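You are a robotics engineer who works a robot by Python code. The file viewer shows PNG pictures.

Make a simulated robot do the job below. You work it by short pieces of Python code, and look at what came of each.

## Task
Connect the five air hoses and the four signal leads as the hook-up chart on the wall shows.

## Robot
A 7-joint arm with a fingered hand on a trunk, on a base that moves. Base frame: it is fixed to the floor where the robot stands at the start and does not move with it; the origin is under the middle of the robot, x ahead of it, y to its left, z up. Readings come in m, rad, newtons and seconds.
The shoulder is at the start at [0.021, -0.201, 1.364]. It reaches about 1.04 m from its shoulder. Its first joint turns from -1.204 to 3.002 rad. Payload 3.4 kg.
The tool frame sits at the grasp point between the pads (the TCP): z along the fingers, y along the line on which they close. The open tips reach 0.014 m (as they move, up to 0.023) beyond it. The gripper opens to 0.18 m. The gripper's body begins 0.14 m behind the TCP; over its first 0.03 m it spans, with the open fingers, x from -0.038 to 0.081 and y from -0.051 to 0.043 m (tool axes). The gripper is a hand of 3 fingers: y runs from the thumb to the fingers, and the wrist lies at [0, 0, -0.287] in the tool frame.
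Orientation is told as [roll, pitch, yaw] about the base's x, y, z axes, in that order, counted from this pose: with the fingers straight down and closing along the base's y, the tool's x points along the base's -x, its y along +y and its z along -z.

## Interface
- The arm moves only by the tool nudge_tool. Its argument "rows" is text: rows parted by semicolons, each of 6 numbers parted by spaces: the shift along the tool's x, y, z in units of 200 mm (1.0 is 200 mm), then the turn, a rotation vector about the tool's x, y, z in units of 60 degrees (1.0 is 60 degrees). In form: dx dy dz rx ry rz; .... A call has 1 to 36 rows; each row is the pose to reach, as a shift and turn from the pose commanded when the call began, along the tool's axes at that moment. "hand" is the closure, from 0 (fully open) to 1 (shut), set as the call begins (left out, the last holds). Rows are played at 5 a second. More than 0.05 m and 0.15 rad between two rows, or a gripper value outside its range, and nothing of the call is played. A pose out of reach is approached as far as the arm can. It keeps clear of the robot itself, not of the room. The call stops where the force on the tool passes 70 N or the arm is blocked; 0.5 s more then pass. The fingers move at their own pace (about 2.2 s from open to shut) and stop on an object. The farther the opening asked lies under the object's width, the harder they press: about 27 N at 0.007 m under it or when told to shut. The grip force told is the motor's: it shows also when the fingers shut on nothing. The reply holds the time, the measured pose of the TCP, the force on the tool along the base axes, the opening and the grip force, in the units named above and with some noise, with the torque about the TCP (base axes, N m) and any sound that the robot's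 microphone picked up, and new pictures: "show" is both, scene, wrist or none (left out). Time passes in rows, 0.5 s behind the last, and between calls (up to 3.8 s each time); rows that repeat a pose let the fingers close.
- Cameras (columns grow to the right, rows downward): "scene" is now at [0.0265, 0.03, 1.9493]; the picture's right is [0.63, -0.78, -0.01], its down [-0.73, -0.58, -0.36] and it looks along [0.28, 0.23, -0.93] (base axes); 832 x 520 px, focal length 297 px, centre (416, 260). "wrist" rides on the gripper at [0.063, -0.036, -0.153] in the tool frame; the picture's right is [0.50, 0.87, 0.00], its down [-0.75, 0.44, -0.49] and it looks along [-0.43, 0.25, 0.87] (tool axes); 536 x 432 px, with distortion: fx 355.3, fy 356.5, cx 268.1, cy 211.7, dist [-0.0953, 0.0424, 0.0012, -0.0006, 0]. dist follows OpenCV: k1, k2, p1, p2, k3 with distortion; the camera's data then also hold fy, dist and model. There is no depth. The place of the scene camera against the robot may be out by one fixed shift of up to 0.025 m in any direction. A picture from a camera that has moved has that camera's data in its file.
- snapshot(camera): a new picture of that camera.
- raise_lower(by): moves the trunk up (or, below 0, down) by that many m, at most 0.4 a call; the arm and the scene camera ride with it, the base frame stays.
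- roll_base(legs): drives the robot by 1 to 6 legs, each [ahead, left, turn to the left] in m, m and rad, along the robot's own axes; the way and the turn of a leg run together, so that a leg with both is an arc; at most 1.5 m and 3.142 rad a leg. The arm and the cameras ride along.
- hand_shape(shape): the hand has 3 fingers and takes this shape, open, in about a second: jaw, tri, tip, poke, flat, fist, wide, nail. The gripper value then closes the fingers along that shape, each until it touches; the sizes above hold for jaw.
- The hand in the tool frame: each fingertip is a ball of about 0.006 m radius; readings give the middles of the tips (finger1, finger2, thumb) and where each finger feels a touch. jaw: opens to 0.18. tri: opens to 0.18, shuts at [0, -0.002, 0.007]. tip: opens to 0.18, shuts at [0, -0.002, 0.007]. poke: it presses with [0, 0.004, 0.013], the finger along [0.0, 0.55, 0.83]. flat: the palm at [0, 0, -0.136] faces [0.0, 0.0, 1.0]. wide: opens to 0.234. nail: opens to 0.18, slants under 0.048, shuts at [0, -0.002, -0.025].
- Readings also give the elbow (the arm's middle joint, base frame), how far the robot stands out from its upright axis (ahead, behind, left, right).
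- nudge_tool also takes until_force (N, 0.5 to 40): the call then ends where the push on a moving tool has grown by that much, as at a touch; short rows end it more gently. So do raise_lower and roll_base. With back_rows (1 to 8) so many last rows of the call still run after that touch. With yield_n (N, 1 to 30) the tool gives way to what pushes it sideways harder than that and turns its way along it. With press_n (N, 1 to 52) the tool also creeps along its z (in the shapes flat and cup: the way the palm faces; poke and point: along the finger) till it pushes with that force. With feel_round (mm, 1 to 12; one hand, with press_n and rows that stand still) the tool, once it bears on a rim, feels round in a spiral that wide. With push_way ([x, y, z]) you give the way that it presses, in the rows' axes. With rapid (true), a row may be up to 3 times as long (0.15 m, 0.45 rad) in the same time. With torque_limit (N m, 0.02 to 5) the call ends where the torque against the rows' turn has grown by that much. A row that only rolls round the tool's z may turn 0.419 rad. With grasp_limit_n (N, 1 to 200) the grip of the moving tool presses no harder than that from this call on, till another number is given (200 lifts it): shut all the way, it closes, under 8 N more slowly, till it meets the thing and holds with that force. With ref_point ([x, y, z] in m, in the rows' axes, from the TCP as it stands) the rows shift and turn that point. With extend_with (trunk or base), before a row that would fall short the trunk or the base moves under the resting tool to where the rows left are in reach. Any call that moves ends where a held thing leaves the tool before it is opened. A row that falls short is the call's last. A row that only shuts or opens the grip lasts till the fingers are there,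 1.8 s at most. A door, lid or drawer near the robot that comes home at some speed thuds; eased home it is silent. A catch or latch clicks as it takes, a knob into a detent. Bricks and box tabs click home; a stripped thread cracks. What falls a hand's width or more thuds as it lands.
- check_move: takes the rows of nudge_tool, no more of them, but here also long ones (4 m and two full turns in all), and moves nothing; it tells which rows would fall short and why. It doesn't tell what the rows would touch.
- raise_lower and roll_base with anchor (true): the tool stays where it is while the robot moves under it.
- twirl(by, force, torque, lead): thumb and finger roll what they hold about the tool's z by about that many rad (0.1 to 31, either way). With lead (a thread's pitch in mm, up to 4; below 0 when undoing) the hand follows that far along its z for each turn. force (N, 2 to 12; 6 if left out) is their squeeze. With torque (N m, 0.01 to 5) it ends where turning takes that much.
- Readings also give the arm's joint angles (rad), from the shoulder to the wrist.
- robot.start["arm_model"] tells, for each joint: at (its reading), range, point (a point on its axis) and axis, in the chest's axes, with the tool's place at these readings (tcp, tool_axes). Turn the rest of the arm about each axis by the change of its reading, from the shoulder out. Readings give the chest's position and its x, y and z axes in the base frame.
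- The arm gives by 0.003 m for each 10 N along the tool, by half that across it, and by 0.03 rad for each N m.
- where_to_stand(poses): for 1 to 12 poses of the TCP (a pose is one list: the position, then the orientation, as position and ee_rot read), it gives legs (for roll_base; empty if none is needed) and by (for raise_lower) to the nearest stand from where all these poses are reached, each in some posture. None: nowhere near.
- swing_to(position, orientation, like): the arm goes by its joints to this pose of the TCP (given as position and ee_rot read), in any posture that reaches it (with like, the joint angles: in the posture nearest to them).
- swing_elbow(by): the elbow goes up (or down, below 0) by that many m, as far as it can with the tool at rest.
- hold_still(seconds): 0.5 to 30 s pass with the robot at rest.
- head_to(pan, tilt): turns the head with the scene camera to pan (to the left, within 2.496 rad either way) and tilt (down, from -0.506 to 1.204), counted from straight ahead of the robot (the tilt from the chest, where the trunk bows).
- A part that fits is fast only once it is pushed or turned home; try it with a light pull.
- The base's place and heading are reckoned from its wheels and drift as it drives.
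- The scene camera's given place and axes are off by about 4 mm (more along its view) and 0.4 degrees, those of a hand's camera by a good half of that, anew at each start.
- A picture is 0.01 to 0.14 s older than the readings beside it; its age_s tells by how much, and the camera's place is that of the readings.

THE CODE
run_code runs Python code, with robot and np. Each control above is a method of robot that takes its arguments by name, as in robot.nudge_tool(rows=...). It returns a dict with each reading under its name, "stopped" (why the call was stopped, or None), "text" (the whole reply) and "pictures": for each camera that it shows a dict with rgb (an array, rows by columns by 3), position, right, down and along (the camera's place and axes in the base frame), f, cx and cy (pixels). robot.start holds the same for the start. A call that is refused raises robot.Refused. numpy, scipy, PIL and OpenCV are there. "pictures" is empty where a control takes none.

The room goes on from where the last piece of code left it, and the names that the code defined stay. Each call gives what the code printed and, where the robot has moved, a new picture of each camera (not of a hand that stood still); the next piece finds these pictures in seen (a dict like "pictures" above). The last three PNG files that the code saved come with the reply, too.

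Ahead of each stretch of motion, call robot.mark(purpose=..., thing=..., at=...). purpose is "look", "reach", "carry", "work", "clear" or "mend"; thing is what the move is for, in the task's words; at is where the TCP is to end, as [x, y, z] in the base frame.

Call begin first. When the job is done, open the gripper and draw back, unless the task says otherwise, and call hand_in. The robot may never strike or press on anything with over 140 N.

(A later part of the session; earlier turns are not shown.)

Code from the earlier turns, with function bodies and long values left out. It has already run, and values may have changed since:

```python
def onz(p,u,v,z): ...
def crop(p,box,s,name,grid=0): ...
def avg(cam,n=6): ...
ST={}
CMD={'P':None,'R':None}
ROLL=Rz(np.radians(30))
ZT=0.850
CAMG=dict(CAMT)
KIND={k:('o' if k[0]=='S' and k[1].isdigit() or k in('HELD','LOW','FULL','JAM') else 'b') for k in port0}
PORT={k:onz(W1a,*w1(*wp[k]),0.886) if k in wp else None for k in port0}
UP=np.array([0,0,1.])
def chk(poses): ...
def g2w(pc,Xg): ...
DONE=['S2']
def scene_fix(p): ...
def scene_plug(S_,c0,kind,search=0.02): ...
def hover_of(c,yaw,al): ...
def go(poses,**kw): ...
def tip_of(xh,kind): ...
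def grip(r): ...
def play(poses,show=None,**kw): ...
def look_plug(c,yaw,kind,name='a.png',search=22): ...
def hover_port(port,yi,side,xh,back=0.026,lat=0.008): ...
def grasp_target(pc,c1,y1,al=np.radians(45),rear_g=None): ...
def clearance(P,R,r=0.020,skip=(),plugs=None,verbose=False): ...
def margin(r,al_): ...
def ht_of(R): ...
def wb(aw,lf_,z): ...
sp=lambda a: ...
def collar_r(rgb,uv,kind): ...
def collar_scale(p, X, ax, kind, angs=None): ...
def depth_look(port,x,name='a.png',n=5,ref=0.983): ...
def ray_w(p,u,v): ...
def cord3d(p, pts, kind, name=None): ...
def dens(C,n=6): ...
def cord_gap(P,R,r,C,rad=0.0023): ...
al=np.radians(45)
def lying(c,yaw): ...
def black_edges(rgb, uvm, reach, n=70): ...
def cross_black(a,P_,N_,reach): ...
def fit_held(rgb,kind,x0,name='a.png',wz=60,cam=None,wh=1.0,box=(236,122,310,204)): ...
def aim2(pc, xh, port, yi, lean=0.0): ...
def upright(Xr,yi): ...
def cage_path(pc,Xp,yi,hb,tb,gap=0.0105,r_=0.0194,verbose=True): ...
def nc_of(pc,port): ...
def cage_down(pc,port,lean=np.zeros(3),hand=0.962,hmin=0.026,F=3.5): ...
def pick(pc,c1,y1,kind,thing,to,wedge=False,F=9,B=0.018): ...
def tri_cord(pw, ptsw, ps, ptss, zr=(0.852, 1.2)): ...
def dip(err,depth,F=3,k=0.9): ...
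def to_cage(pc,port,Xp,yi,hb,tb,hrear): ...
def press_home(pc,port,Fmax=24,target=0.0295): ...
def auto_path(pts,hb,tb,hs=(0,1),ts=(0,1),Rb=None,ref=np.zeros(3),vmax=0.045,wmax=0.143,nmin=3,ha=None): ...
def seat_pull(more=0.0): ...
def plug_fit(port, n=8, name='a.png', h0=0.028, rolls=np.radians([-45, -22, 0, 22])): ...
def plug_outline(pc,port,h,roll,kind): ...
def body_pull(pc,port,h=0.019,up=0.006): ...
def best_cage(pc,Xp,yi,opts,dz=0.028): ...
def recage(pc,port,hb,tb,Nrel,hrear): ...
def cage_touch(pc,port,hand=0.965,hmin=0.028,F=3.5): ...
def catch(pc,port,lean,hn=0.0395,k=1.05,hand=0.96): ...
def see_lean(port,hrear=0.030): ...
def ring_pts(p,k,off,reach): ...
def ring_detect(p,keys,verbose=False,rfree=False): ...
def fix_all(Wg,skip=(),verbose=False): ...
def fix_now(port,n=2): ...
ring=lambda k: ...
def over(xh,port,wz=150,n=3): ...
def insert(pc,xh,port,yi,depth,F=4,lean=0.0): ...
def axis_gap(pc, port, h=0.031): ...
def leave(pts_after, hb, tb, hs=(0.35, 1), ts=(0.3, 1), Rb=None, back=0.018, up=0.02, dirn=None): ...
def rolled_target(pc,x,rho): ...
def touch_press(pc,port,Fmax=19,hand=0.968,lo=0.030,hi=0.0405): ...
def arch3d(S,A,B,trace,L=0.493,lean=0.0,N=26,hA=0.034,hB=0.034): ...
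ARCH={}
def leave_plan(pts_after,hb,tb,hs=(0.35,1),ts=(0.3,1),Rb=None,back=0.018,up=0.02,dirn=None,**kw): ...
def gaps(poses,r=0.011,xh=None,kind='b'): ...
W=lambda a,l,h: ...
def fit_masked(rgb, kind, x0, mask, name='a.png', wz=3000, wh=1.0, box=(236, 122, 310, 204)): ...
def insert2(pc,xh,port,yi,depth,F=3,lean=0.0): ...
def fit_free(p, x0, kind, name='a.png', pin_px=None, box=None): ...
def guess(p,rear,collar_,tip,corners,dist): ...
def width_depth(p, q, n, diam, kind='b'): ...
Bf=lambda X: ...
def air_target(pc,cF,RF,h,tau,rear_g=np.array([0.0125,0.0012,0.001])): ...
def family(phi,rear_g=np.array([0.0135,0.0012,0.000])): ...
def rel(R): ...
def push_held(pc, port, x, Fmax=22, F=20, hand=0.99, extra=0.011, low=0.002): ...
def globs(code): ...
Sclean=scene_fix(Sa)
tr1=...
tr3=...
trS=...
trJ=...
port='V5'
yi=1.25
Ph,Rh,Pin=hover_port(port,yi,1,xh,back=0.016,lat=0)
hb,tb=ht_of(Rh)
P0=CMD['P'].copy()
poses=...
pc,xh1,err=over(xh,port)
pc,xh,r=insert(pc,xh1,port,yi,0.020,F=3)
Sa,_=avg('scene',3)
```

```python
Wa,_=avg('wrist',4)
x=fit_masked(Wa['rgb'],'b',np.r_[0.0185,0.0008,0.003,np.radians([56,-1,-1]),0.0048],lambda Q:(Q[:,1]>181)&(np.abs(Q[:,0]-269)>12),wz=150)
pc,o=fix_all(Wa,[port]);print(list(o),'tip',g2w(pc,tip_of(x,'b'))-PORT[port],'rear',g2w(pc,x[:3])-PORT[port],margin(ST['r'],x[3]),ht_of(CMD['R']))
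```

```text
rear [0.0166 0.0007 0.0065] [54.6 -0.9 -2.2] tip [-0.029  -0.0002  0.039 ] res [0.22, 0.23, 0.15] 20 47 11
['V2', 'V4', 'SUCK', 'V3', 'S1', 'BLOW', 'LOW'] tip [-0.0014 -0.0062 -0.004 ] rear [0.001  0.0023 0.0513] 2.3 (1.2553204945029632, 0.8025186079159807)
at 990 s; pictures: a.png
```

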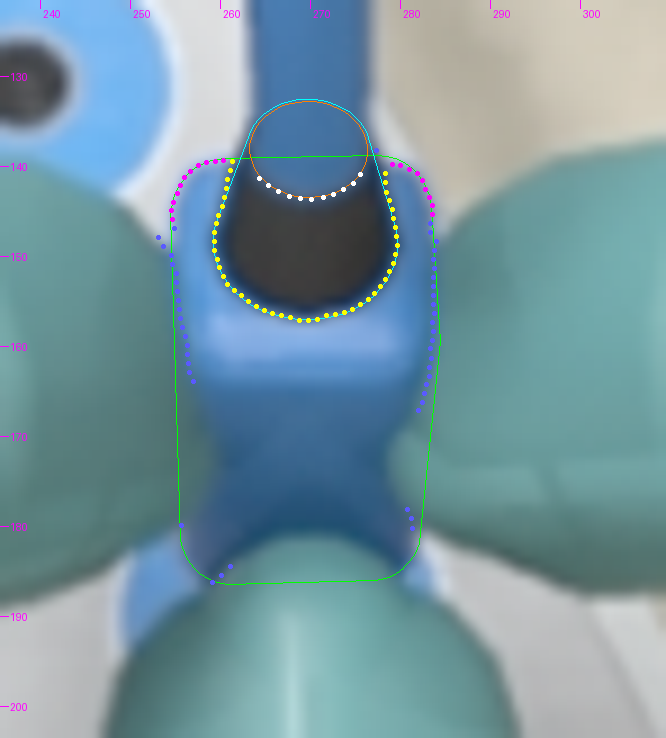

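```python
def slide_on_ray(x,pc,port,zt=0.0):
    # shift the fitted plug along its sight ray till its tip is zt over the mouth
    w=x[:3]-CAMG['position'];w/=np.linalg.norm(w);e=(g2w(pc,tip_of(x,KIND[port]))-PORT[port])[2];k=(g2w(pc,x[:3]+w*0.001)-g2w(pc,x[:3]))[2]/0.001
    y=x.copy();y[:3]+=w*(zt-e)/k;return y
x=slide_on_ray(x,pc,port);tp=tip_of(x,'b');e=g2w(pc,tp)-PORT[port];print(x[:3],e)
G=CMD['R']@ROLL.T;T0=CMD['P']+G@tp;yi=0.85;u=np.array([np.cos(yi),np.sin(yi),0])
T1=T0-e+0.004*UP+0.001*u
poses=auto_path([T0,0.7*T0+0.3*T1+0.004*UP,T1],yi,np.radians(48),ref=tp,wmax=0.12)
print(len(poses),[clearance(P,R,0.011) for P,R in poses[-1:]],clearance(poses[-1][0]-0.019*UP,poses[-1][1],0.011))
robot.mark(purpose='mend',thing='bring the pin over V5',at=poses[-1][0].tolist())
r=go(poses);grip(r)
Wa,_=avg('wrist',2)
x=fit_masked(Wa['rgb'],'b',x,lambda Q:(Q[:,1]>181)&(np.abs(Q[:,0]-269)>12),wz=2000)
pc,o=fix_all(Wa,[port]);err=g2w(pc,tip_of(x,'b'))-PORT[port];print(list(o),'tip',err,'rear',g2w(pc,x[:3])-PORT[port],margin(ST['r'],x[3]))
```

```text
[0.018  0.0006 0.0023] [-0.0021 -0.008  -0.    ]
5 [(0.0247, 'f2 thimble / block')] (0.0057, 'f2 thimble / block')
grip [-0.7, 0.2, -0.7] 0.0169 8.5 tips [[5.7, 10.8, 6.3], [-6.3, -0.7, 5.1], [7.1, -11.4, 5.4]] touch [[4.6, 6.7, 5.4], [-5.8, 0.1, 13.7], [6.0, -6.4, 6.4]] None None
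rear [0.0163 0.0009 0.006 ] [55.2 -0.8 -1. ] tip [-0.0297  0.0001  0.0379] res [0.16, 0.2, 0.2] 22 47 11
['V2', 'SUCK', 'V1', 'S1', 'BLOW', 'LOW'] tip [0.0018 0.0011 0.0006] rear [0.0073 0.0059 0.0562] -0.1
at 992 s; pictures: scene, wrist, a.png
```

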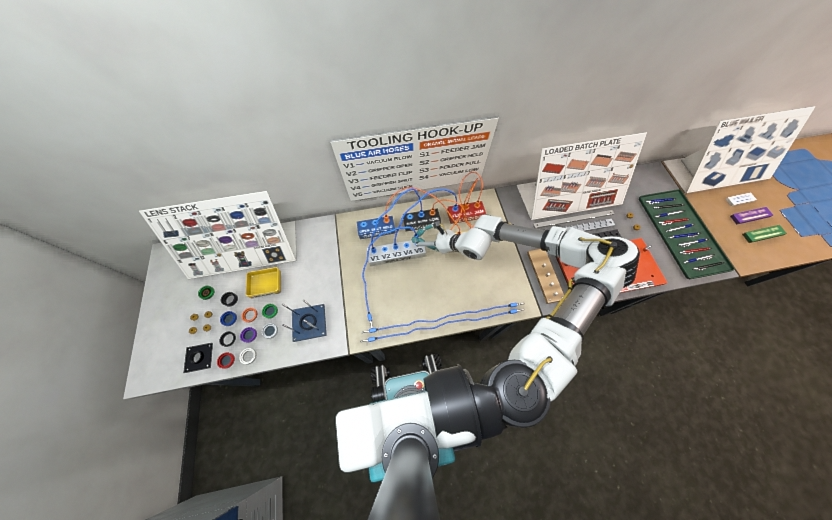

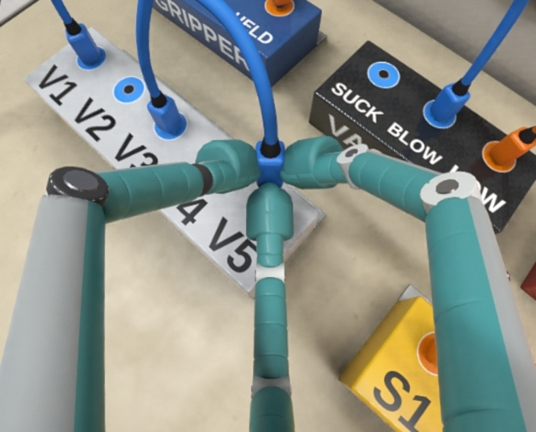

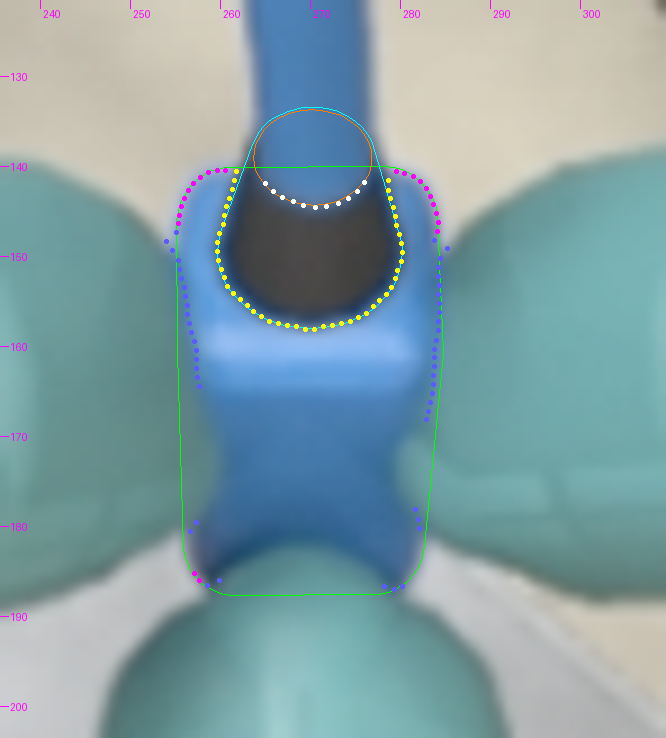

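```python
P1=CMD['P']+[-0.0013,-0.0005,0];R_=CMD['R'];bk=np.array([-0.0042,-0.0038,0])
prof=[(0.001,0),(0.004,0),(0.007,0.1),(0.009,0.4),(0.011,0.7),(0.013,0.9),(0.0155,1),(0.018,1),(0.0205,1)]
robot.mark(purpose='work',thing='pin into V5',at=(P1-0.018*UP+bk).tolist())
r=play([(P1-h*UP+s*bk,R_) for h,s in prof],until_force=3);grip(r);print(ST['P']-P1)
if r['stopped']: CMD['R']=R_
Wa,_=avg('wrist',2)
x=fit_masked(Wa['rgb'],'b',x,lambda Q:(Q[:,1]>181)&(np.abs(Q[:,0]-269)>12),wz=2000)
pc,o=fix_all(Wa,[port]);err=g2w(pc,tip_of(x,'b'))-PORT[port];print(list(o),'tip',err,'rear',g2w(pc,x[:3])-PORT[port],margin(ST['r'],x[3]))
```

```text
grip [-0.8, 0.5, 1.5] 0.0157 8.4 tips [[4.9, 9.9, 6.9], [-1.1, 0.4, 3.0], [7.1, -11.4, 5.4]] touch [[5.8, 7.0, 6.8], [-0.2, 2.8, 9.2], [6.7, -7.0, 5.8]] stopped in row 9: the force on the tool changed by as much as was asked; the commanded pose now lies on the row's line, as far along as the tool got None
[-0.0043 -0.0045 -0.0144]
rear [0.0162 0.0009 0.006 ] [48.2 -1.3 -0.6] tip [-0.0256 -0.0004  0.0433] res [0.12, 0.17, 0.23] 23 45 10
['V2', 'SUCK', 'V1', 'V4', 'BLOW', 'LOW'] tip [ 0.0013  0.0022 -0.0157] rear [0.0027 0.0016 0.0403] 2.1
at 994 s; pictures: scene, wrist, a.png
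```

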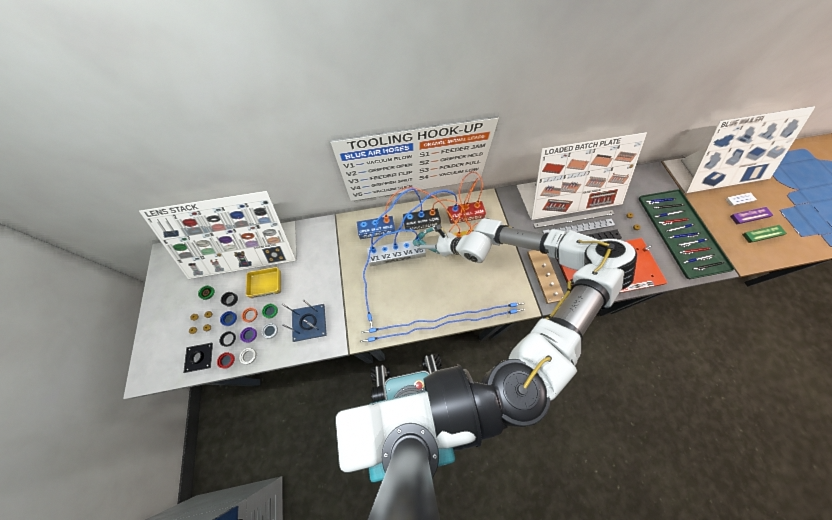

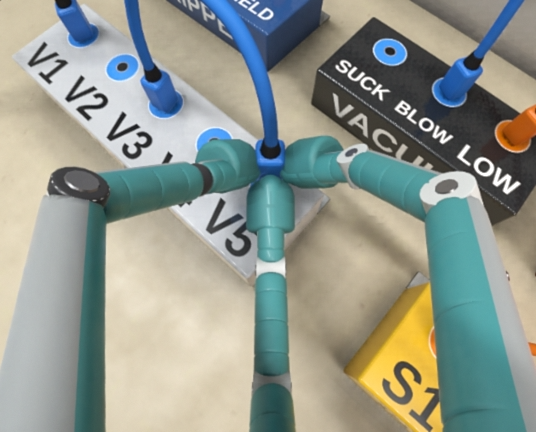

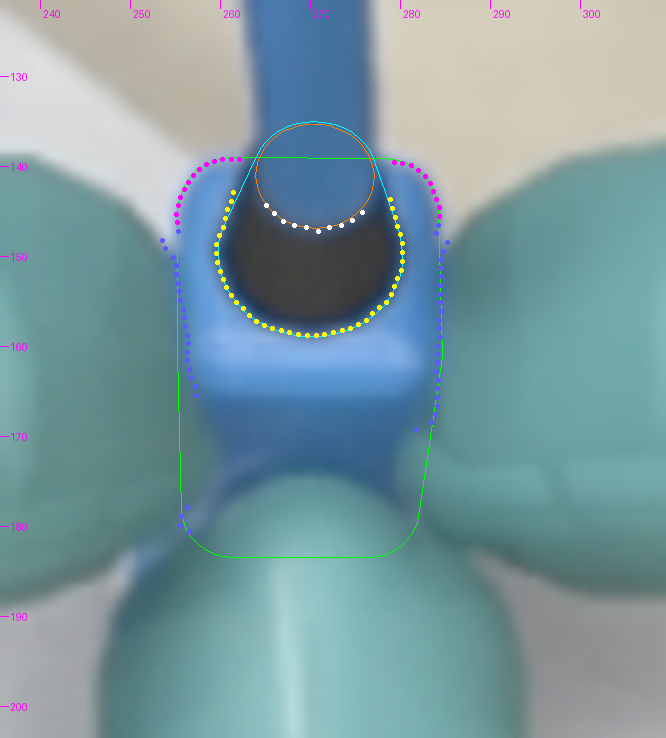

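```python
Xp=PORT[port]+[0,0,0.044]
hb,tb=best_cage(pc,Xp,yi,[(1.1,2),(1.1,8)])
pc,lean=to_cage(pc,port,Xp,yi,hb,tb,0.042)
```

```text
cage 1.1 2
9 every row is in reach [0.0019, 0.0018, 0.0021, 0.0029, 0.003, 0.0036, 0.0048, 0.0064, 0.0078] (0.0063, 'f2 thimble / block')
grip [0.9, -0.3, 0.3] 0.0249 0.0 tips [[9.4, 15.3, 7.2], [-18.5, -1.0, 6.8], [9.4, -15.9, 6.3]] touch [] None None
['V5', 'S1', 'S2', 'S3', 'BLOW', 'LOW'] lean [ 0.0001 -0.0002  0.    ] NC [-0.0028 -0.0007  0.054 ]
at 997 s; pictures: scene, wrist, a.png
```

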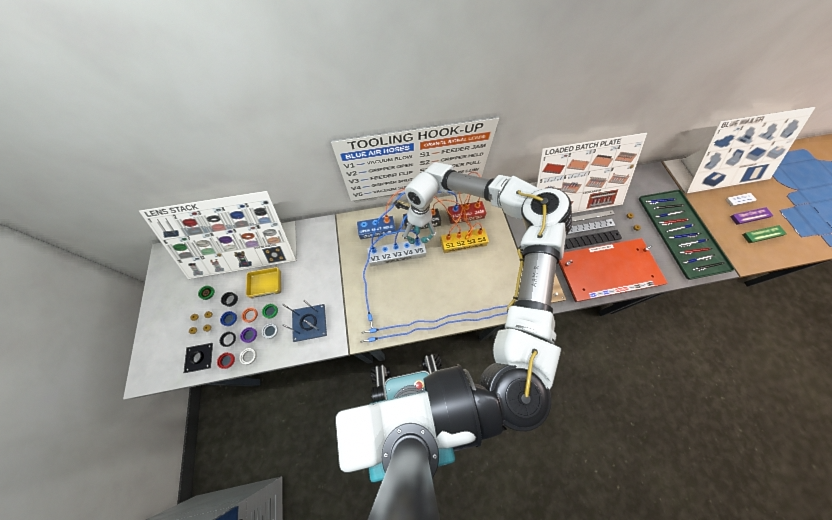

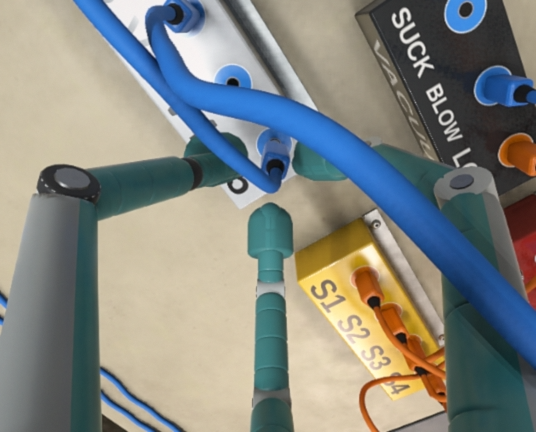

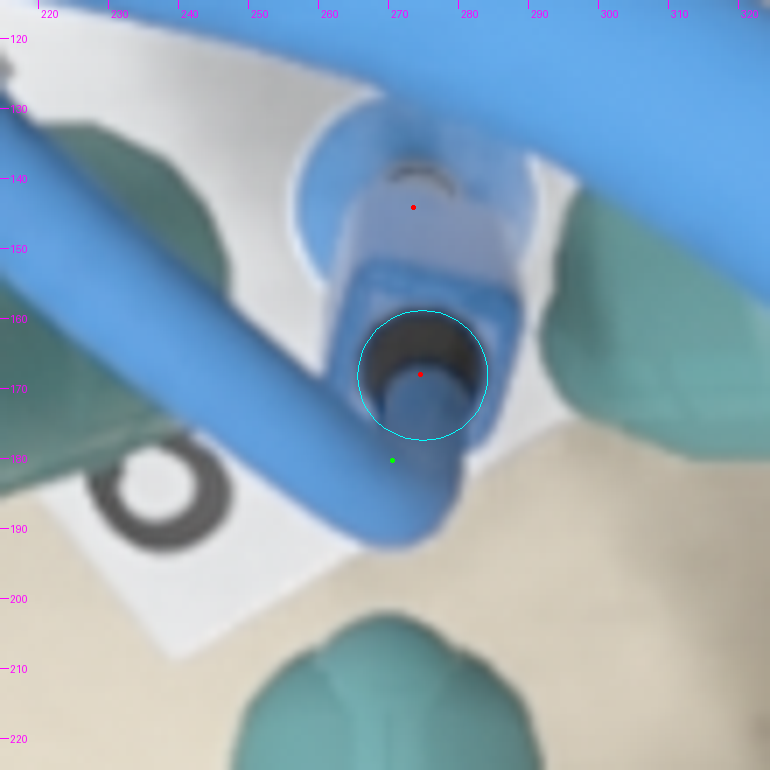

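```python
pc=cage_down(pc,port,lean*0.5)
e=nc_of(pc,port)
if 0.044<e[2]<0.056 and np.hypot(*e[:2])<0.004:
    r=press_home(pc,port)
```

```text
grip [-0.2, -0.8, 0.6] 0.0082 7.6 tips [[4.2, 9.3, 7.3], [-8.6, -0.9, 5.6], [4.7, -8.0, 6.9]] touch [] None None
grip [-0.1, 0.0, 0.2] 0.0081 2.6 tips [[4.2, 9.3, 7.3], [-8.6, -0.9, 5.6], [4.7, -8.0, 6.9]] touch [] stopped in row 3: the force on the tool changed by as much as was asked; the commanded pose now lies on the row's line, as far along as the tool got None
['V4', 'SUCK', 'V3', 'S1', 'S2', 'BLOW', 'LOW'] NC [-0.0005  0.0002  0.0521]
0.009 NC [-1.   1.1 46.7] [0.2, -0.6, 7.3] None None
0.018 NC [-0.6 -0.4 38.6] [-0.5, -0.1, 9.5] None None
0.024 NC [-1.4  0.3 32.7] [-1.2, -0.6, 10.3] None None
0.03 NC [ 1.   0.4 29.9] [-1.6, -3.5, 17.2] snap None
grip [-1.6, -3.5, 17.2] 0.0085 5.7 tips [[3.1, 8.1, 6.1], [-7.4, -0.9, 5.2], [3.6, -7.2, 6.1]] touch [[2.2, 3.4, 5.8], [-4.2, -0.2, 8.2], [2.0, -3.5, 7.3]] None snap
['V4', 'SUCK', 'V3', 'V5', 'S1', 'S2', 'S3', 'BLOW'] NC [0.0003 0.0006 0.03  ]
at 1004 s; pictures: scene, wrist, a.png, b.png
```

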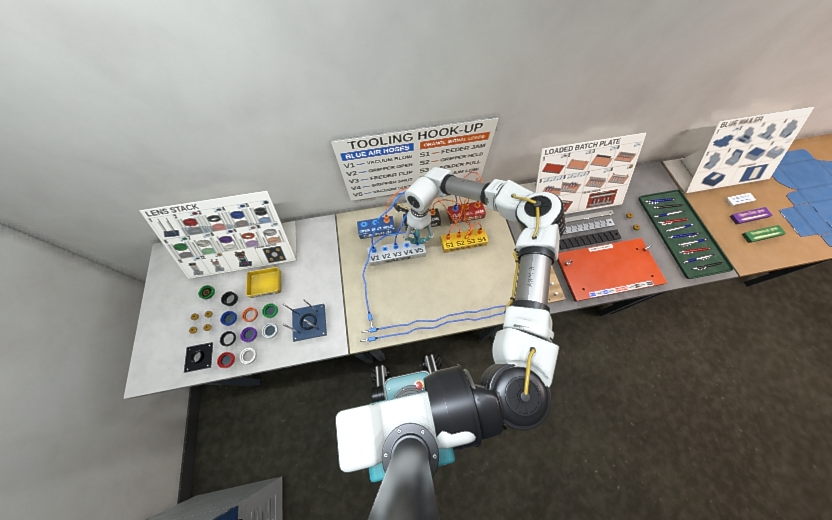

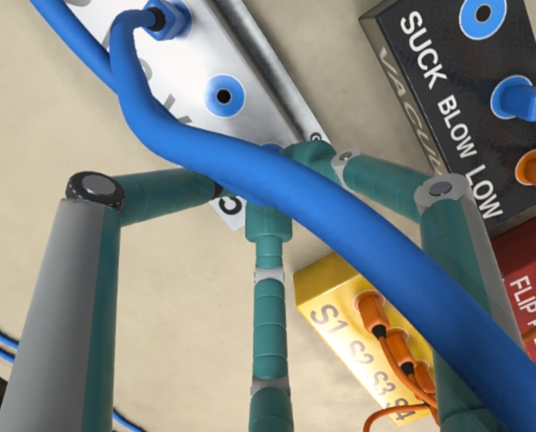

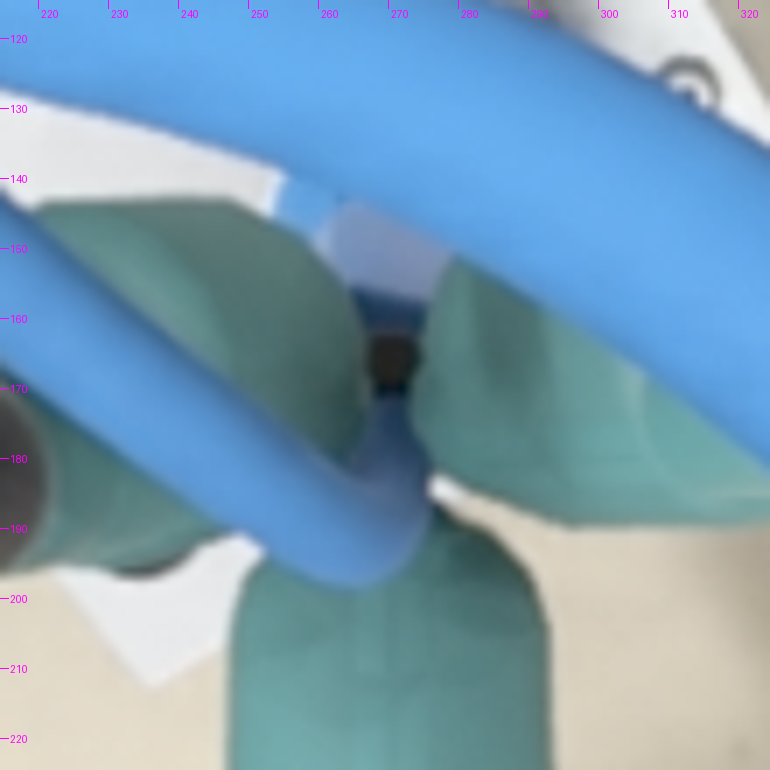

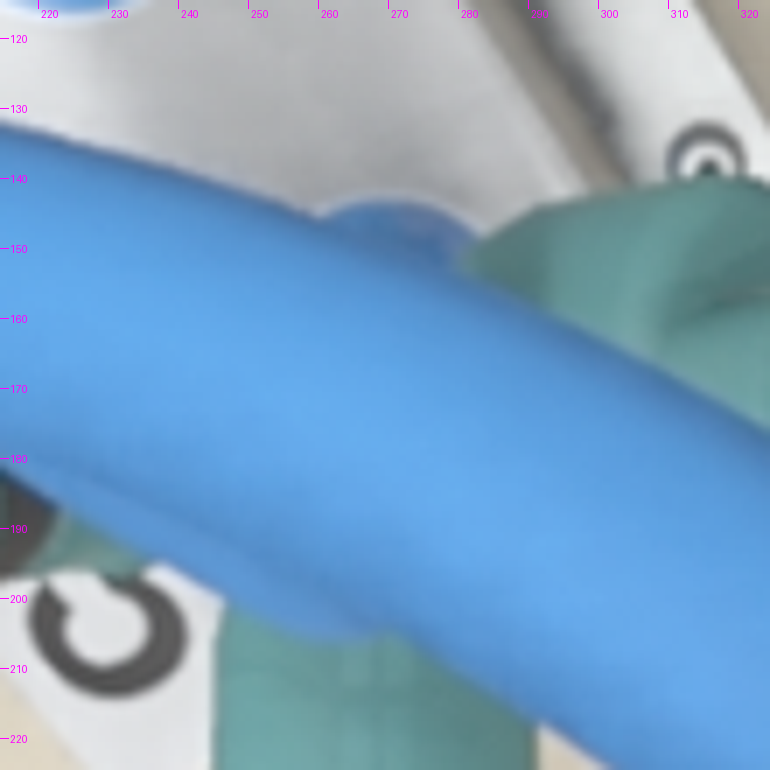

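```python
DONE.append('V5')
Sa,_=avg('scene',5);Sf=scene_fix(Sa);print(Sf.get('n'));crop(Sa,(350,300,400,345),14,'a.png',5)
c0=onz(Sf,369,317,ZT+0.007);c,ya,sz=scene_plug(Sf,c0,'b',0.008);print(c0,c,ya,sz)
A=onz(Sf,368,311,ZT+0.007);B_=onz(Sf,371,327,ZT+0.007);print(np.arctan2(*(B_-A)[1::-1]))
```

```text
4
[0.4256 0.4427 0.857 ] [0.428  0.4405 0.857 ] -1.370880880297407 [0.0103 0.0202]
-2.970353223612586
at 1004 s; pictures: a.png
```

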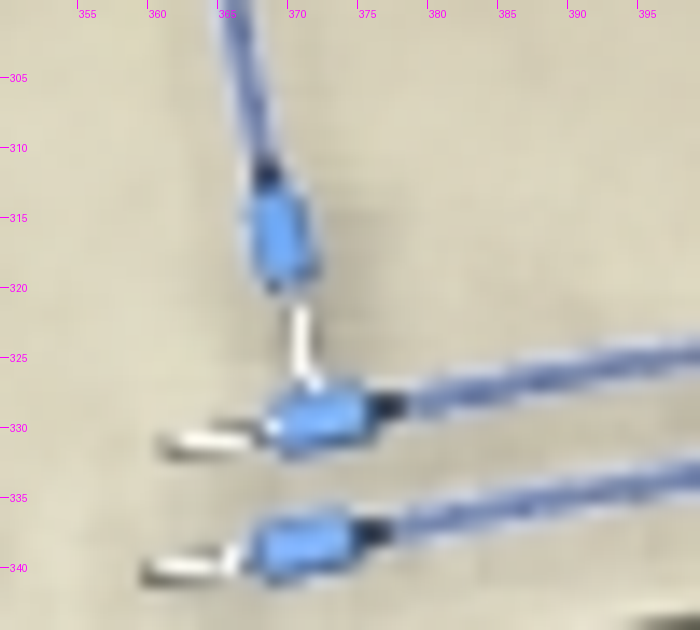

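```python
yaw=-2.95
Pe,Re,Pk=hover_of(c,yaw,al);hb,tb=ht_of(Re);print(Bf(Pe),hb)
poses=leave_plan([W(-185,45,75),W(-275,75,115),W(-355,230,95),Pe],hb,tb,hs=(0.3,0.9),ts=(0.45,1),Rb=Re,dirn=-2.3,back=0.02,up=0.016)
print(len(poses),chk(poses));gaps(poses[1::2],r=0.0194)
```

```text
[-362.  321.   13.] 0.19159265358979305
20 every row is in reach
(-134,84,47) h1.10 t2 | V3 f1 prox 7 | V1 camera 20 | S2 palm 58 | S1 f2 mid 84 | 6 f1 nose / V5 collar
(-157,63,64) h1.10 t2 | V3 f1 prox 28 | V1 camera 55 | S2 f1 prox 58 | S1 f2 thimble 78 | 26 f1 thimble / V5 collar
(-199,41,80) h1.10 t2 | V3 f1 prox 65 | V1 camera 103 | S2 f1 mid 64 | S1 f1 thimble 82 | 65 f1 thimble / V5 collar
(-253,58,105) h1.04 t2 | V3 f1 mid 101 | V1 camera 146 | S2 f1 mid 117 | S1 f1 thimble 133 | 108 f1 thimble / block
(-302,106,122) h0.89 t1 | V3 f1 mid 141 | V1 camera 173 | S2 f1 mid 183 | S1 f1 mid 202 | 150 f1 thimble / block
(-336,167,119) h0.69 t-6 | V3 f1 mid 161 | V1 camera 166 | S2 f1 mid 238 | S1 f1 mid 253 | 172 f1 thimble / block
(-354,225,97) h0.48 t-16 | V3 f1 mid 167 | V1 camera 137 | S2 f1 mid 280 | S1 f1 mid 286 | 173 f1 thimble / block
(-360,270,64) h0.30 t-28 | V3 camera 160 | V1 camera 102 | S2 camera 257 | S1 f1 mid 305 | 145 camera / V1 collar
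(-362,301,33) h0.19 t-38 | V3 camera 144 | V1 camera 81 | S2 camera 229 | S1 f1 mid 319 | 95 camera / V1 collar
(-362,320,12) h0.19 t-45 | V3 wrist 147 | V1 wrist 65 | S2 wrist 216 | S1 f1 mid 333 | 73 camera / block
at 1004 s; pictures: scene, wrist
```

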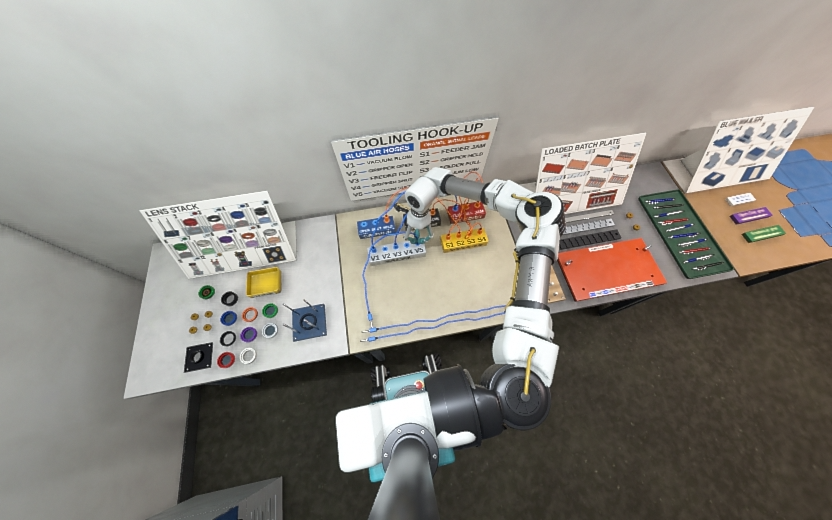

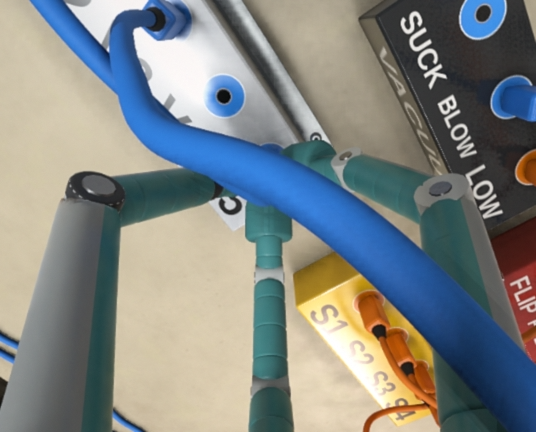

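```python
DONE[-1]
robot.mark(purpose='clear',thing='plug in V5',at=poses[5][0].tolist())
play(poses[:1])
robot.mark(purpose='reach',thing='other plug of the V5 hose',at=Pk.tolist())
r=go(poses,hand=0.86,grasp_limit_n=9);grip(r)
pc,c1,y1=look_plug(c,yaw,'b',search=22)
```

```text
grip [-0.2, 0.6, 0.0] 0.0259 0.0 tips [[9.7, 16.9, 7.0], [-18.1, -0.3, 6.8], [10.2, -17.0, 7.3]] touch [] None None
plug [0.4238 0.44   0.8558] -2.954 res 0.14 58 ports []
at 1011 s; pictures: scene, wrist, a.png
```

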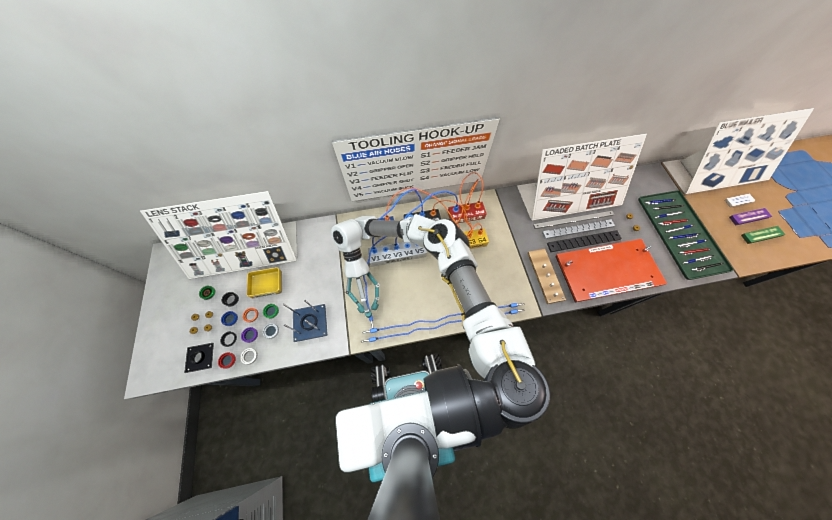

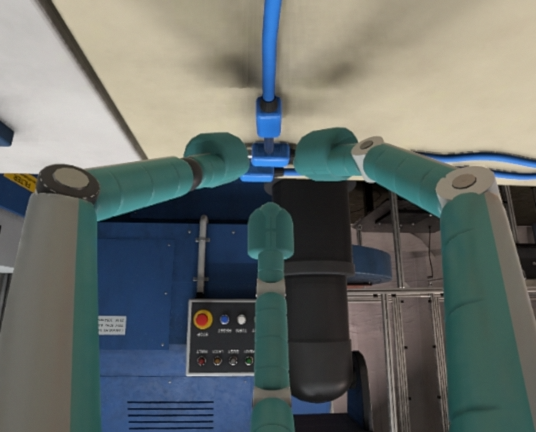

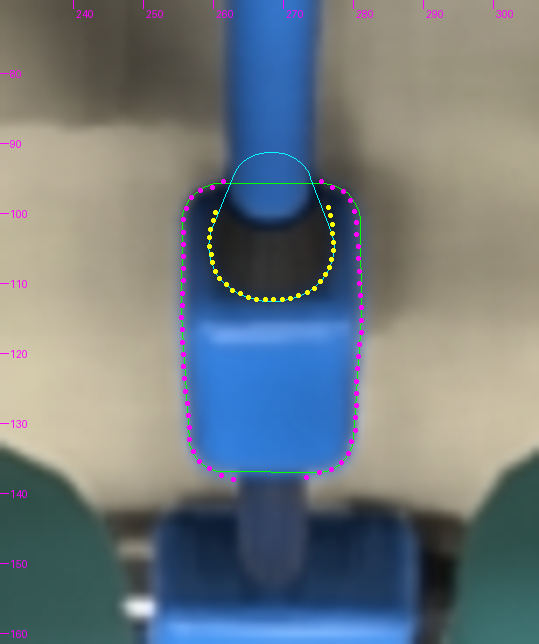

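```python
DONE=list(dict.fromkeys(DONE));print(DONE)
robot.mark(purpose='reach',thing='other plug of the V5 hose',at=grasp_target(pc,c1,y1)[0].tolist())
xh,d=pick(pc,c1,y1,'b','V5 hose','SUCK',F=12)
```

```text
['S2', 'HELD', 'LOW', 'S3', 'V3', 'FLIP', 'FULL', 'S1', 'JAM', 'S4', 'V1', 'BLOW', 'V5']
stop stopped in row 6:  of 6 off [ 0.0016 -0.0006 -0.0002] [None, None, [0.0041, -0.0201, 0.0137]]
before shut: rear [0.0152 0.0015 0.0025] [46.   0.2  0.2] 0.09 90 31
shift [ 0.0001 -0.0003  0.    ]
grip [0.0, 0.8, 2.6] 0.0159 12.0 tips [[4.9, 11.9, 6.1], [-9.1, -1.1, 6.1], [5.4, -10.0, 5.9]] touch [[5.7, 8.0, 6.1], [-6.7, 1.9, 10.7], [5.2, -5.9, 6.1]] None None
margin 5.8
grip [-0.4, 0.2, -0.9] 0.0147 8.1 tips [[7.4, 10.2, 7.7], [-7.9, -0.4, 6.0], [6.2, -10.4, 6.2]] touch [[7.1, 7.3, 5.5], [-5.6, -1.9, 11.2], [6.1, -7.0, 6.6]] None None
held [ 0.0171  0.0013 -0.0048] [50.3  1.  -2.4] [-0.026   0.0023  0.031 ] [np.float64(0.1940247122054899), 18, 29]
margin 3.9
rear [ 0.0175  0.0012 -0.0066] [48.8  1.  -2.2] tip [-0.0246  0.0022  0.0303] res [0.89, 0.55, 0.24] 19 25 8
at 1016 s; pictures: scene, wrist, b.png, a.png
```

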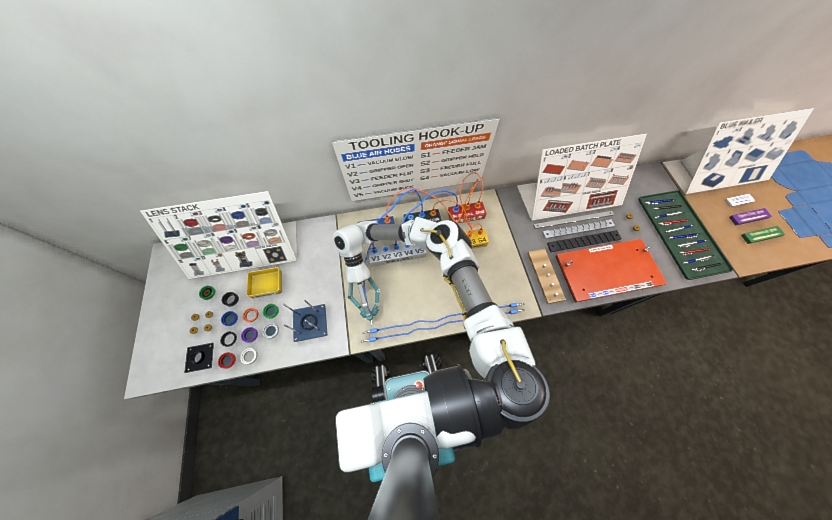

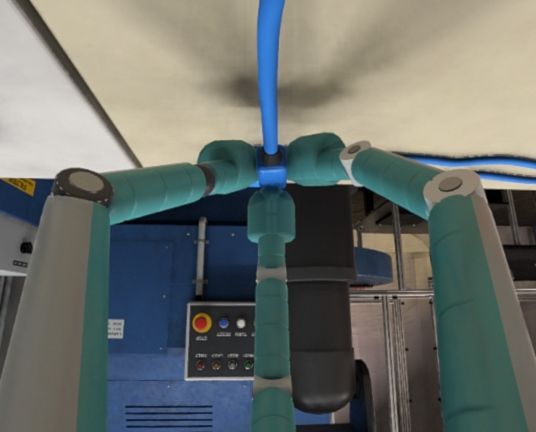

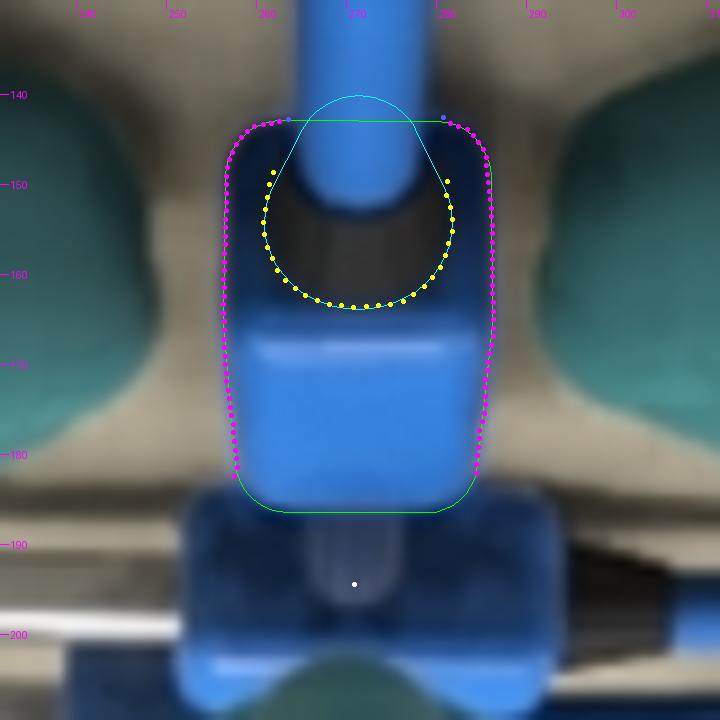

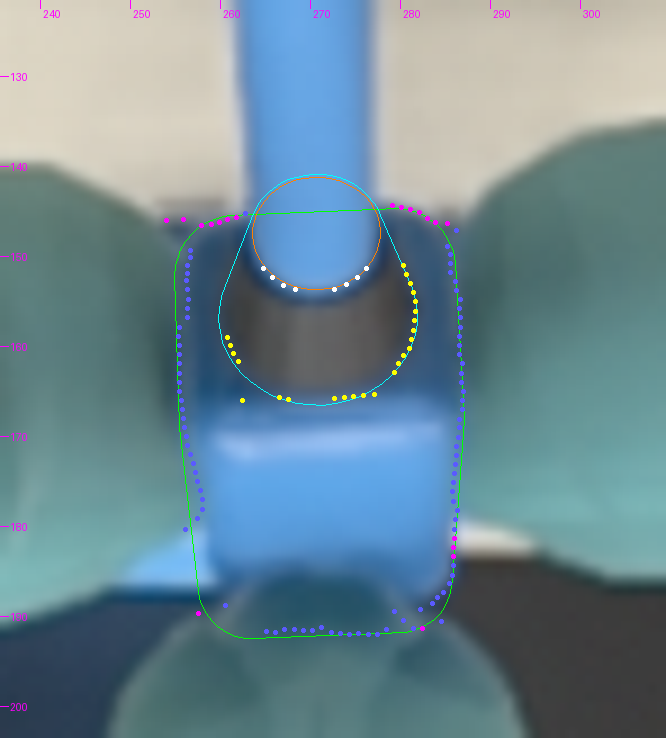

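```python
xh=np.r_[0.0155,0.0012,0.0,np.radians([46,1,-2]),0.0048]
port='SUCK';yi=-1.25
Ph,Rh,Pin=hover_port(port,yi,1,xh,back=0.016,lat=0);hb,tb=ht_of(Rh);P0=CMD['P'].copy()
print(chk([(Ph,Rh),(Pin+0.015*UP,Rh)]));gaps([(Ph,Rh),(Pin+0.015*UP,Rh)],xh=xh)
poses=auto_path([P0,W(-325,305,110),W(-260,275,220),W(-140,245,270),W(-45,222,255),W(0,200,215)],hb,tb,hs=(0.3,1),ts=(0.03,0.6),Rb=Rh)
print(len(poses),chk(poses));gaps(poses[1::2]+poses[-1:],xh=xh)
```

```text
would fall short: row 2 (row 2: joint 3, 4 at its end (1 is at the shoulder); short by 0.037 m and 0.0 rad; another posture of the arm reaches the last pose; with extend_with the robot looks for a place from which the rows are in reach)
(-4,126,60) h-1.25 t46 | V3 f1 mid 35 | V1 palm 24 | S2 th mid -3 | S1 f1 thimble 178 | 20 f2 mid / HELD collar
(0,106,29) h-1.25 t46 | V3 f1 prox 47 | V1 camera 21 | S2 th prox -9 | S1 f1 thimble 163 | 2 f2 mid / HELD
27 would fall short: row 26, 27 (row 26: joint 2 at its end (1 is at the shoulder); short by 0.005 m and 0.017 rad; another posture of the arm reaches the last pose; with extend_with the robot looks for a place from which the rows are in reach)
(-365,318,21) h0.19 t-41 | V3 camera 154 | V1 wrist 80 | S2 camera 231 | S1 f1 mid 339 | 90 camera / block
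(-353,315,48) h0.19 t-31 | V3 camera 165 | V1 camera 97 | S2 camera 247 | S1 f1 mid 337 | 125 camera / V1 collar
(-337,309,82) h0.19 t-18 | V3 f1 mid 182 | V1 camera 124 | S2 camera 282 | S1 f1 mid 339 | 161 f1 thimble / block
(-319,302,122) h0.19 t-3 | V3 f1 mid 195 | V1 f1 mid 166 | S2 f1 mid 314 | S1 f1 mid 347 | 171 f1 thimble / block
(-298,291,166) h0.11 t12 | V3 f1 thimble 202 | V1 f1 thimble 168 | S2 f1 mid 314 | S1 f1 mid 357 | 192 f1 thimble / block
(-270,278,208) h-0.02 t26 | V3 f1 thimble 194 | V1 f1 thimble 154 | S2 plug 307 | S1 f1 thimble 354 | 206 th nose / V1 collar
(-231,266,241) h-0.19 t38 | V3 plug 166 | V1 plug 120 | S2 plug 276 | S1 plug 340 | 212 f2 nose / V1 collar
(-183,254,261) h-0.38 t45 | V3 plug 138 | V1 plug 80 | S2 plug 241 | S1 plug 322 | 211 f2 thimble / V1 collar
(-132,243,270) h-0.58 t46 | V3 plug 119 | V1 plug 48 | S2 plug 205 | S1 plug 306 | 209 th thimble / wall
(-85,233,268) h-0.77 t46 | V3 plug 109 | V1 plug 35 | S2 plug 169 | S1 f1 thimble 290 | 156 th mid / wall
(-47,222,256) h-0.96 t46 | V3 plug 106 | V1 plug 41 | S2 plug 134 | S1 f1 thimble 276 | 110 th mid / wall
(-22,212,237) h-1.11 t46 | V3 plug 105 | V1 f1 thimble 48 | S2 plug 102 | S1 f1 thimble 265 | 77 th mid / wall
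(-5,203,220) h-1.22 t46 | V3 plug 108 | V1 f1 thimble 45 | S2 plug 78 | S1 f1 thimble 257 | 56 th mid / wall
(0,200,215) h-1.25 t46 | V3 f1 thimble 109 | V1 f1 thimble 45 | S2 plug 70 | S1 f1 thimble 255 | 49 th mid / wall
at 1016 s; pictures: scene, wrist
```

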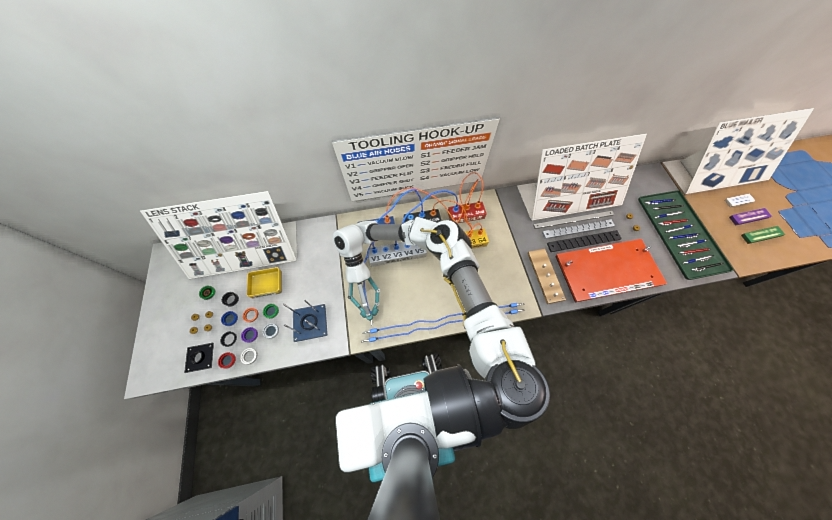

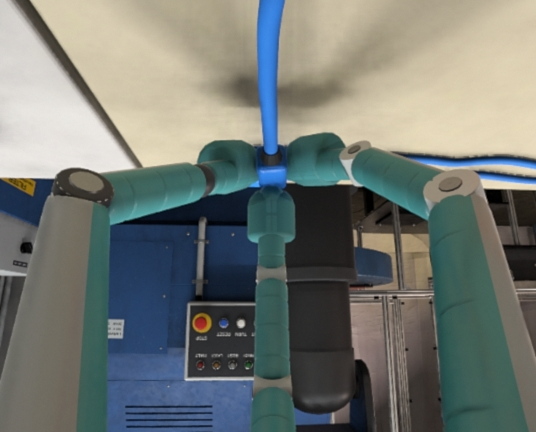

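```python
def carry_plan(yi,tau,xh,pts,hs=(0.3,1),ts=(0.03,0.6)):
    x=xh.copy();x[3]=np.radians(tau)
    Ph,Rh,Pin=hover_port(port,yi,1,x,back=0.016,lat=0)
    poses=auto_path([CMD['P'].copy()]+pts,*ht_of(Rh),hs=hs,ts=ts,Rb=Rh)
    return poses,Ph,Rh,Pin
for yi,tau in [(-1.25,38),(-1.1,46),(-1.1,40),(-1.0,46),(-1.0,40),(-0.85,44)]:
    poses,Ph,Rh,Pin=carry_plan(yi,tau,xh,[W(-325,305,110),W(-260,275,220),W(-140,235,270),W(-45,195,255),W(5,160,215)])
    tail=[(W(8,140,140),Rh),(Ph,Rh),(Pin+0.015*UP,Rh)]
    print(yi,tau,len(poses),chk(poses+tail)[:110]);gaps(tail,xh=xh)
```

```text
-1.25 38 25 every row is in reach
(8,140,140) h-1.25 t38 | V3 f1 mid 59 | V1 f1 mid -7 | S2 th thimble 7 | S1 f1 thimble 202 | 39 th mid / wall
(-5,127,62) h-1.25 t38 | V3 f1 prox 35 | V1 palm 19 | S2 th mid -3 | S1 f1 thimble 178 | 28 f2 mid / HELD collar
(-1,108,31) h-1.25 t38 | V3 f1 prox 45 | V1 camera 8 | S2 th prox -8 | S1 f1 thimble 163 | 9 f2 mid / HELD collar
-1.1 46 27 every row is in reach
(8,140,140) h-1.10 t46 | V3 f1 mid 56 | V1 f1 mid -9 | S2 th thimble 9 | S1 f1 thimble 202 | 47 th mid / wall
(-9,125,60) h-1.10 t46 | V3 f1 prox 26 | V1 palm 2 | S2 th mid 5 | S1 f1 thimble 173 | 29 f2 mid / HELD collar
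(-2,106,29) h-1.10 t46 | V3 f1 prox 38 | V1 palm 2 | S2 th prox -3 | S1 f1 mid 160 | 7 f2 thimble / block
-1.1 40 26 every row is in reach
(8,140,140) h-1.10 t40 | V3 f1 mid 55 | V1 f1 mid -8 | S2 th thimble 8 | S1 f1 thimble 200 | 45 th mid / wall
(-9,126,62) h-1.10 t40 | V3 f1 prox 26 | V1 palm 0 | S2 th mid 4 | S1 f1 thimble 173 | 33 f2 mid / HELD collar
(-2,107,31) h-1.10 t40 | V3 f1 prox 38 | V1 palm 1 | S2 th prox -3 | S1 f1 mid 157 | 9 f2 thimble / block
-1.0 46 27 every row is in reach
(8,140,140) h-1.00 t46 | V3 f1 mid 53 | V1 f1 mid -7 | S2 th thimble 10 | S1 f1 thimble 200 | 52 th mid / wall
(-12,124,60) h-1.00 t46 | V3 f1 prox 21 | V1 palm -11 | S2 th mid 10 | S1 f1 thimble 170 | 36 f2 mid / HELD collar
(-3,106,29) h-1.00 t46 | V3 f1 prox 30 | V1 palm -14 | S2 th mid 0 | S1 f1 mid 155 | 7 f2 thimble / block
-1.0 40 25 every row is in reach
(8,140,140) h-1.00 t40 | V3 f1 mid 53 | V1 f1 mid -5 | S2 th thimble 9 | S1 f1 mid 197 | 49 th mid / wall
(-12,125,62) h-1.00 t40 | V3 f1 prox 21 | V1 palm -12 | S2 th mid 10 | S1 f1 thimble 169 | 39 f2 mid / HELD collar
(-3,107,31) h-1.00 t40 | V3 palm 30 | V1 palm -12 | S2 th mid 0 | S1 f1 mid 152 | 9 f2 thimble / block
-0.85 44 26 every row is in reach
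(8,140,140) h-0.85 t44 | V3 f1 mid 49 | V1 f1 prox -3 | S2 th thimble 11 | S1 f1 mid 194 | 58 th mid / wall
(-16,122,61) h-0.85 t44 | V3 f1 prox 11 | V1 palm -30 | S2 th mid 19 | S1 f1 mid 163 | 39 f2 thimble / block
(-5,105,30) h-0.85 t44 | V3 palm 14 | V1 palm -37 | S2 th mid 4 | S1 f1 mid 145 | 8 f2 thimble / block
at 1016 s; pictures: scene, wrist
```

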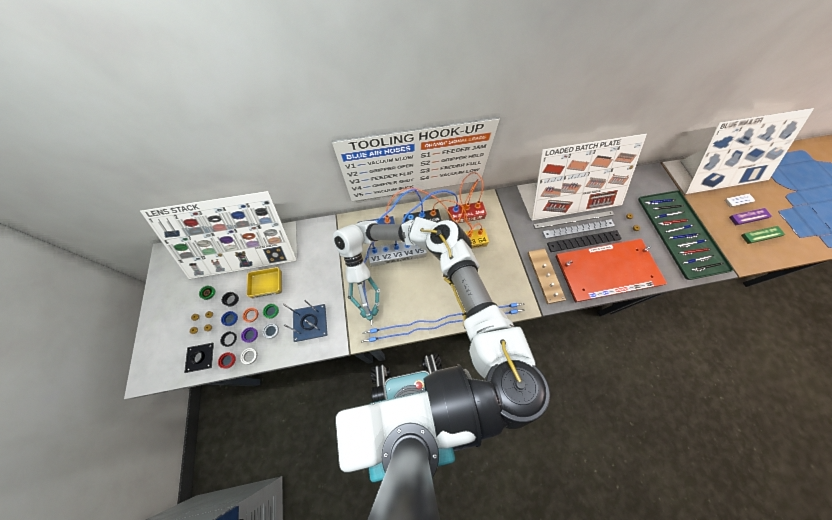

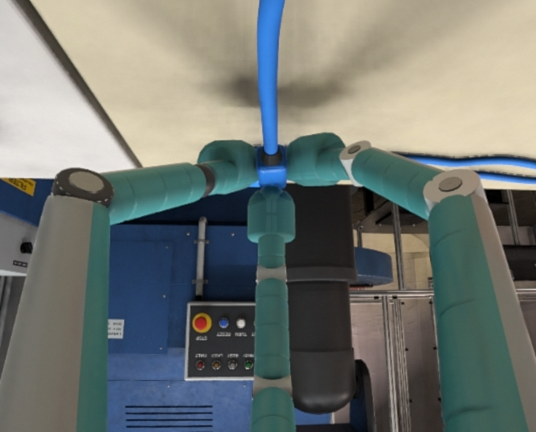

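```python
yi=-1.1
poses,Ph,Rh,Pin=carry_plan(yi,42,xh,[W(-325,305,110),W(-260,275,220),W(-140,238,270),W(-45,200,262),W(5,172,228)])
robot.mark(purpose='carry',thing='V5 hose to SUCK',at=Pin.tolist())
r=go(poses);grip(r)
Wa,_=avg('wrist',3);xh1=fit_held(Wa['rgb'],'b',xh,'a.png',wz=150);print(margin(r,xh1[3]))
Sa,_=avg('scene',3);crop(Sa,(345,150,490,270),7,'c.png',10)
```

```text
grip [0.5, -0.3, -0.5] 0.0148 8.8 tips [[7.3, 10.8, 5.7], [-7.5, -0.3, 5.1], [6.2, -10.4, 6.2]] touch [[6.0, 6.8, 6.2], [-6.8, -1.8, 10.8], [6.2, -7.2, 6.2]] None None
rear [ 0.0162  0.0013 -0.001 ] [47.8  0.4 -2.2] tip [-0.0253  0.0017  0.0366] res [0.16, 0.13, 0.09] 27 45 10
5.3
at 1023 s; pictures: scene, wrist, a.png, c.png
```

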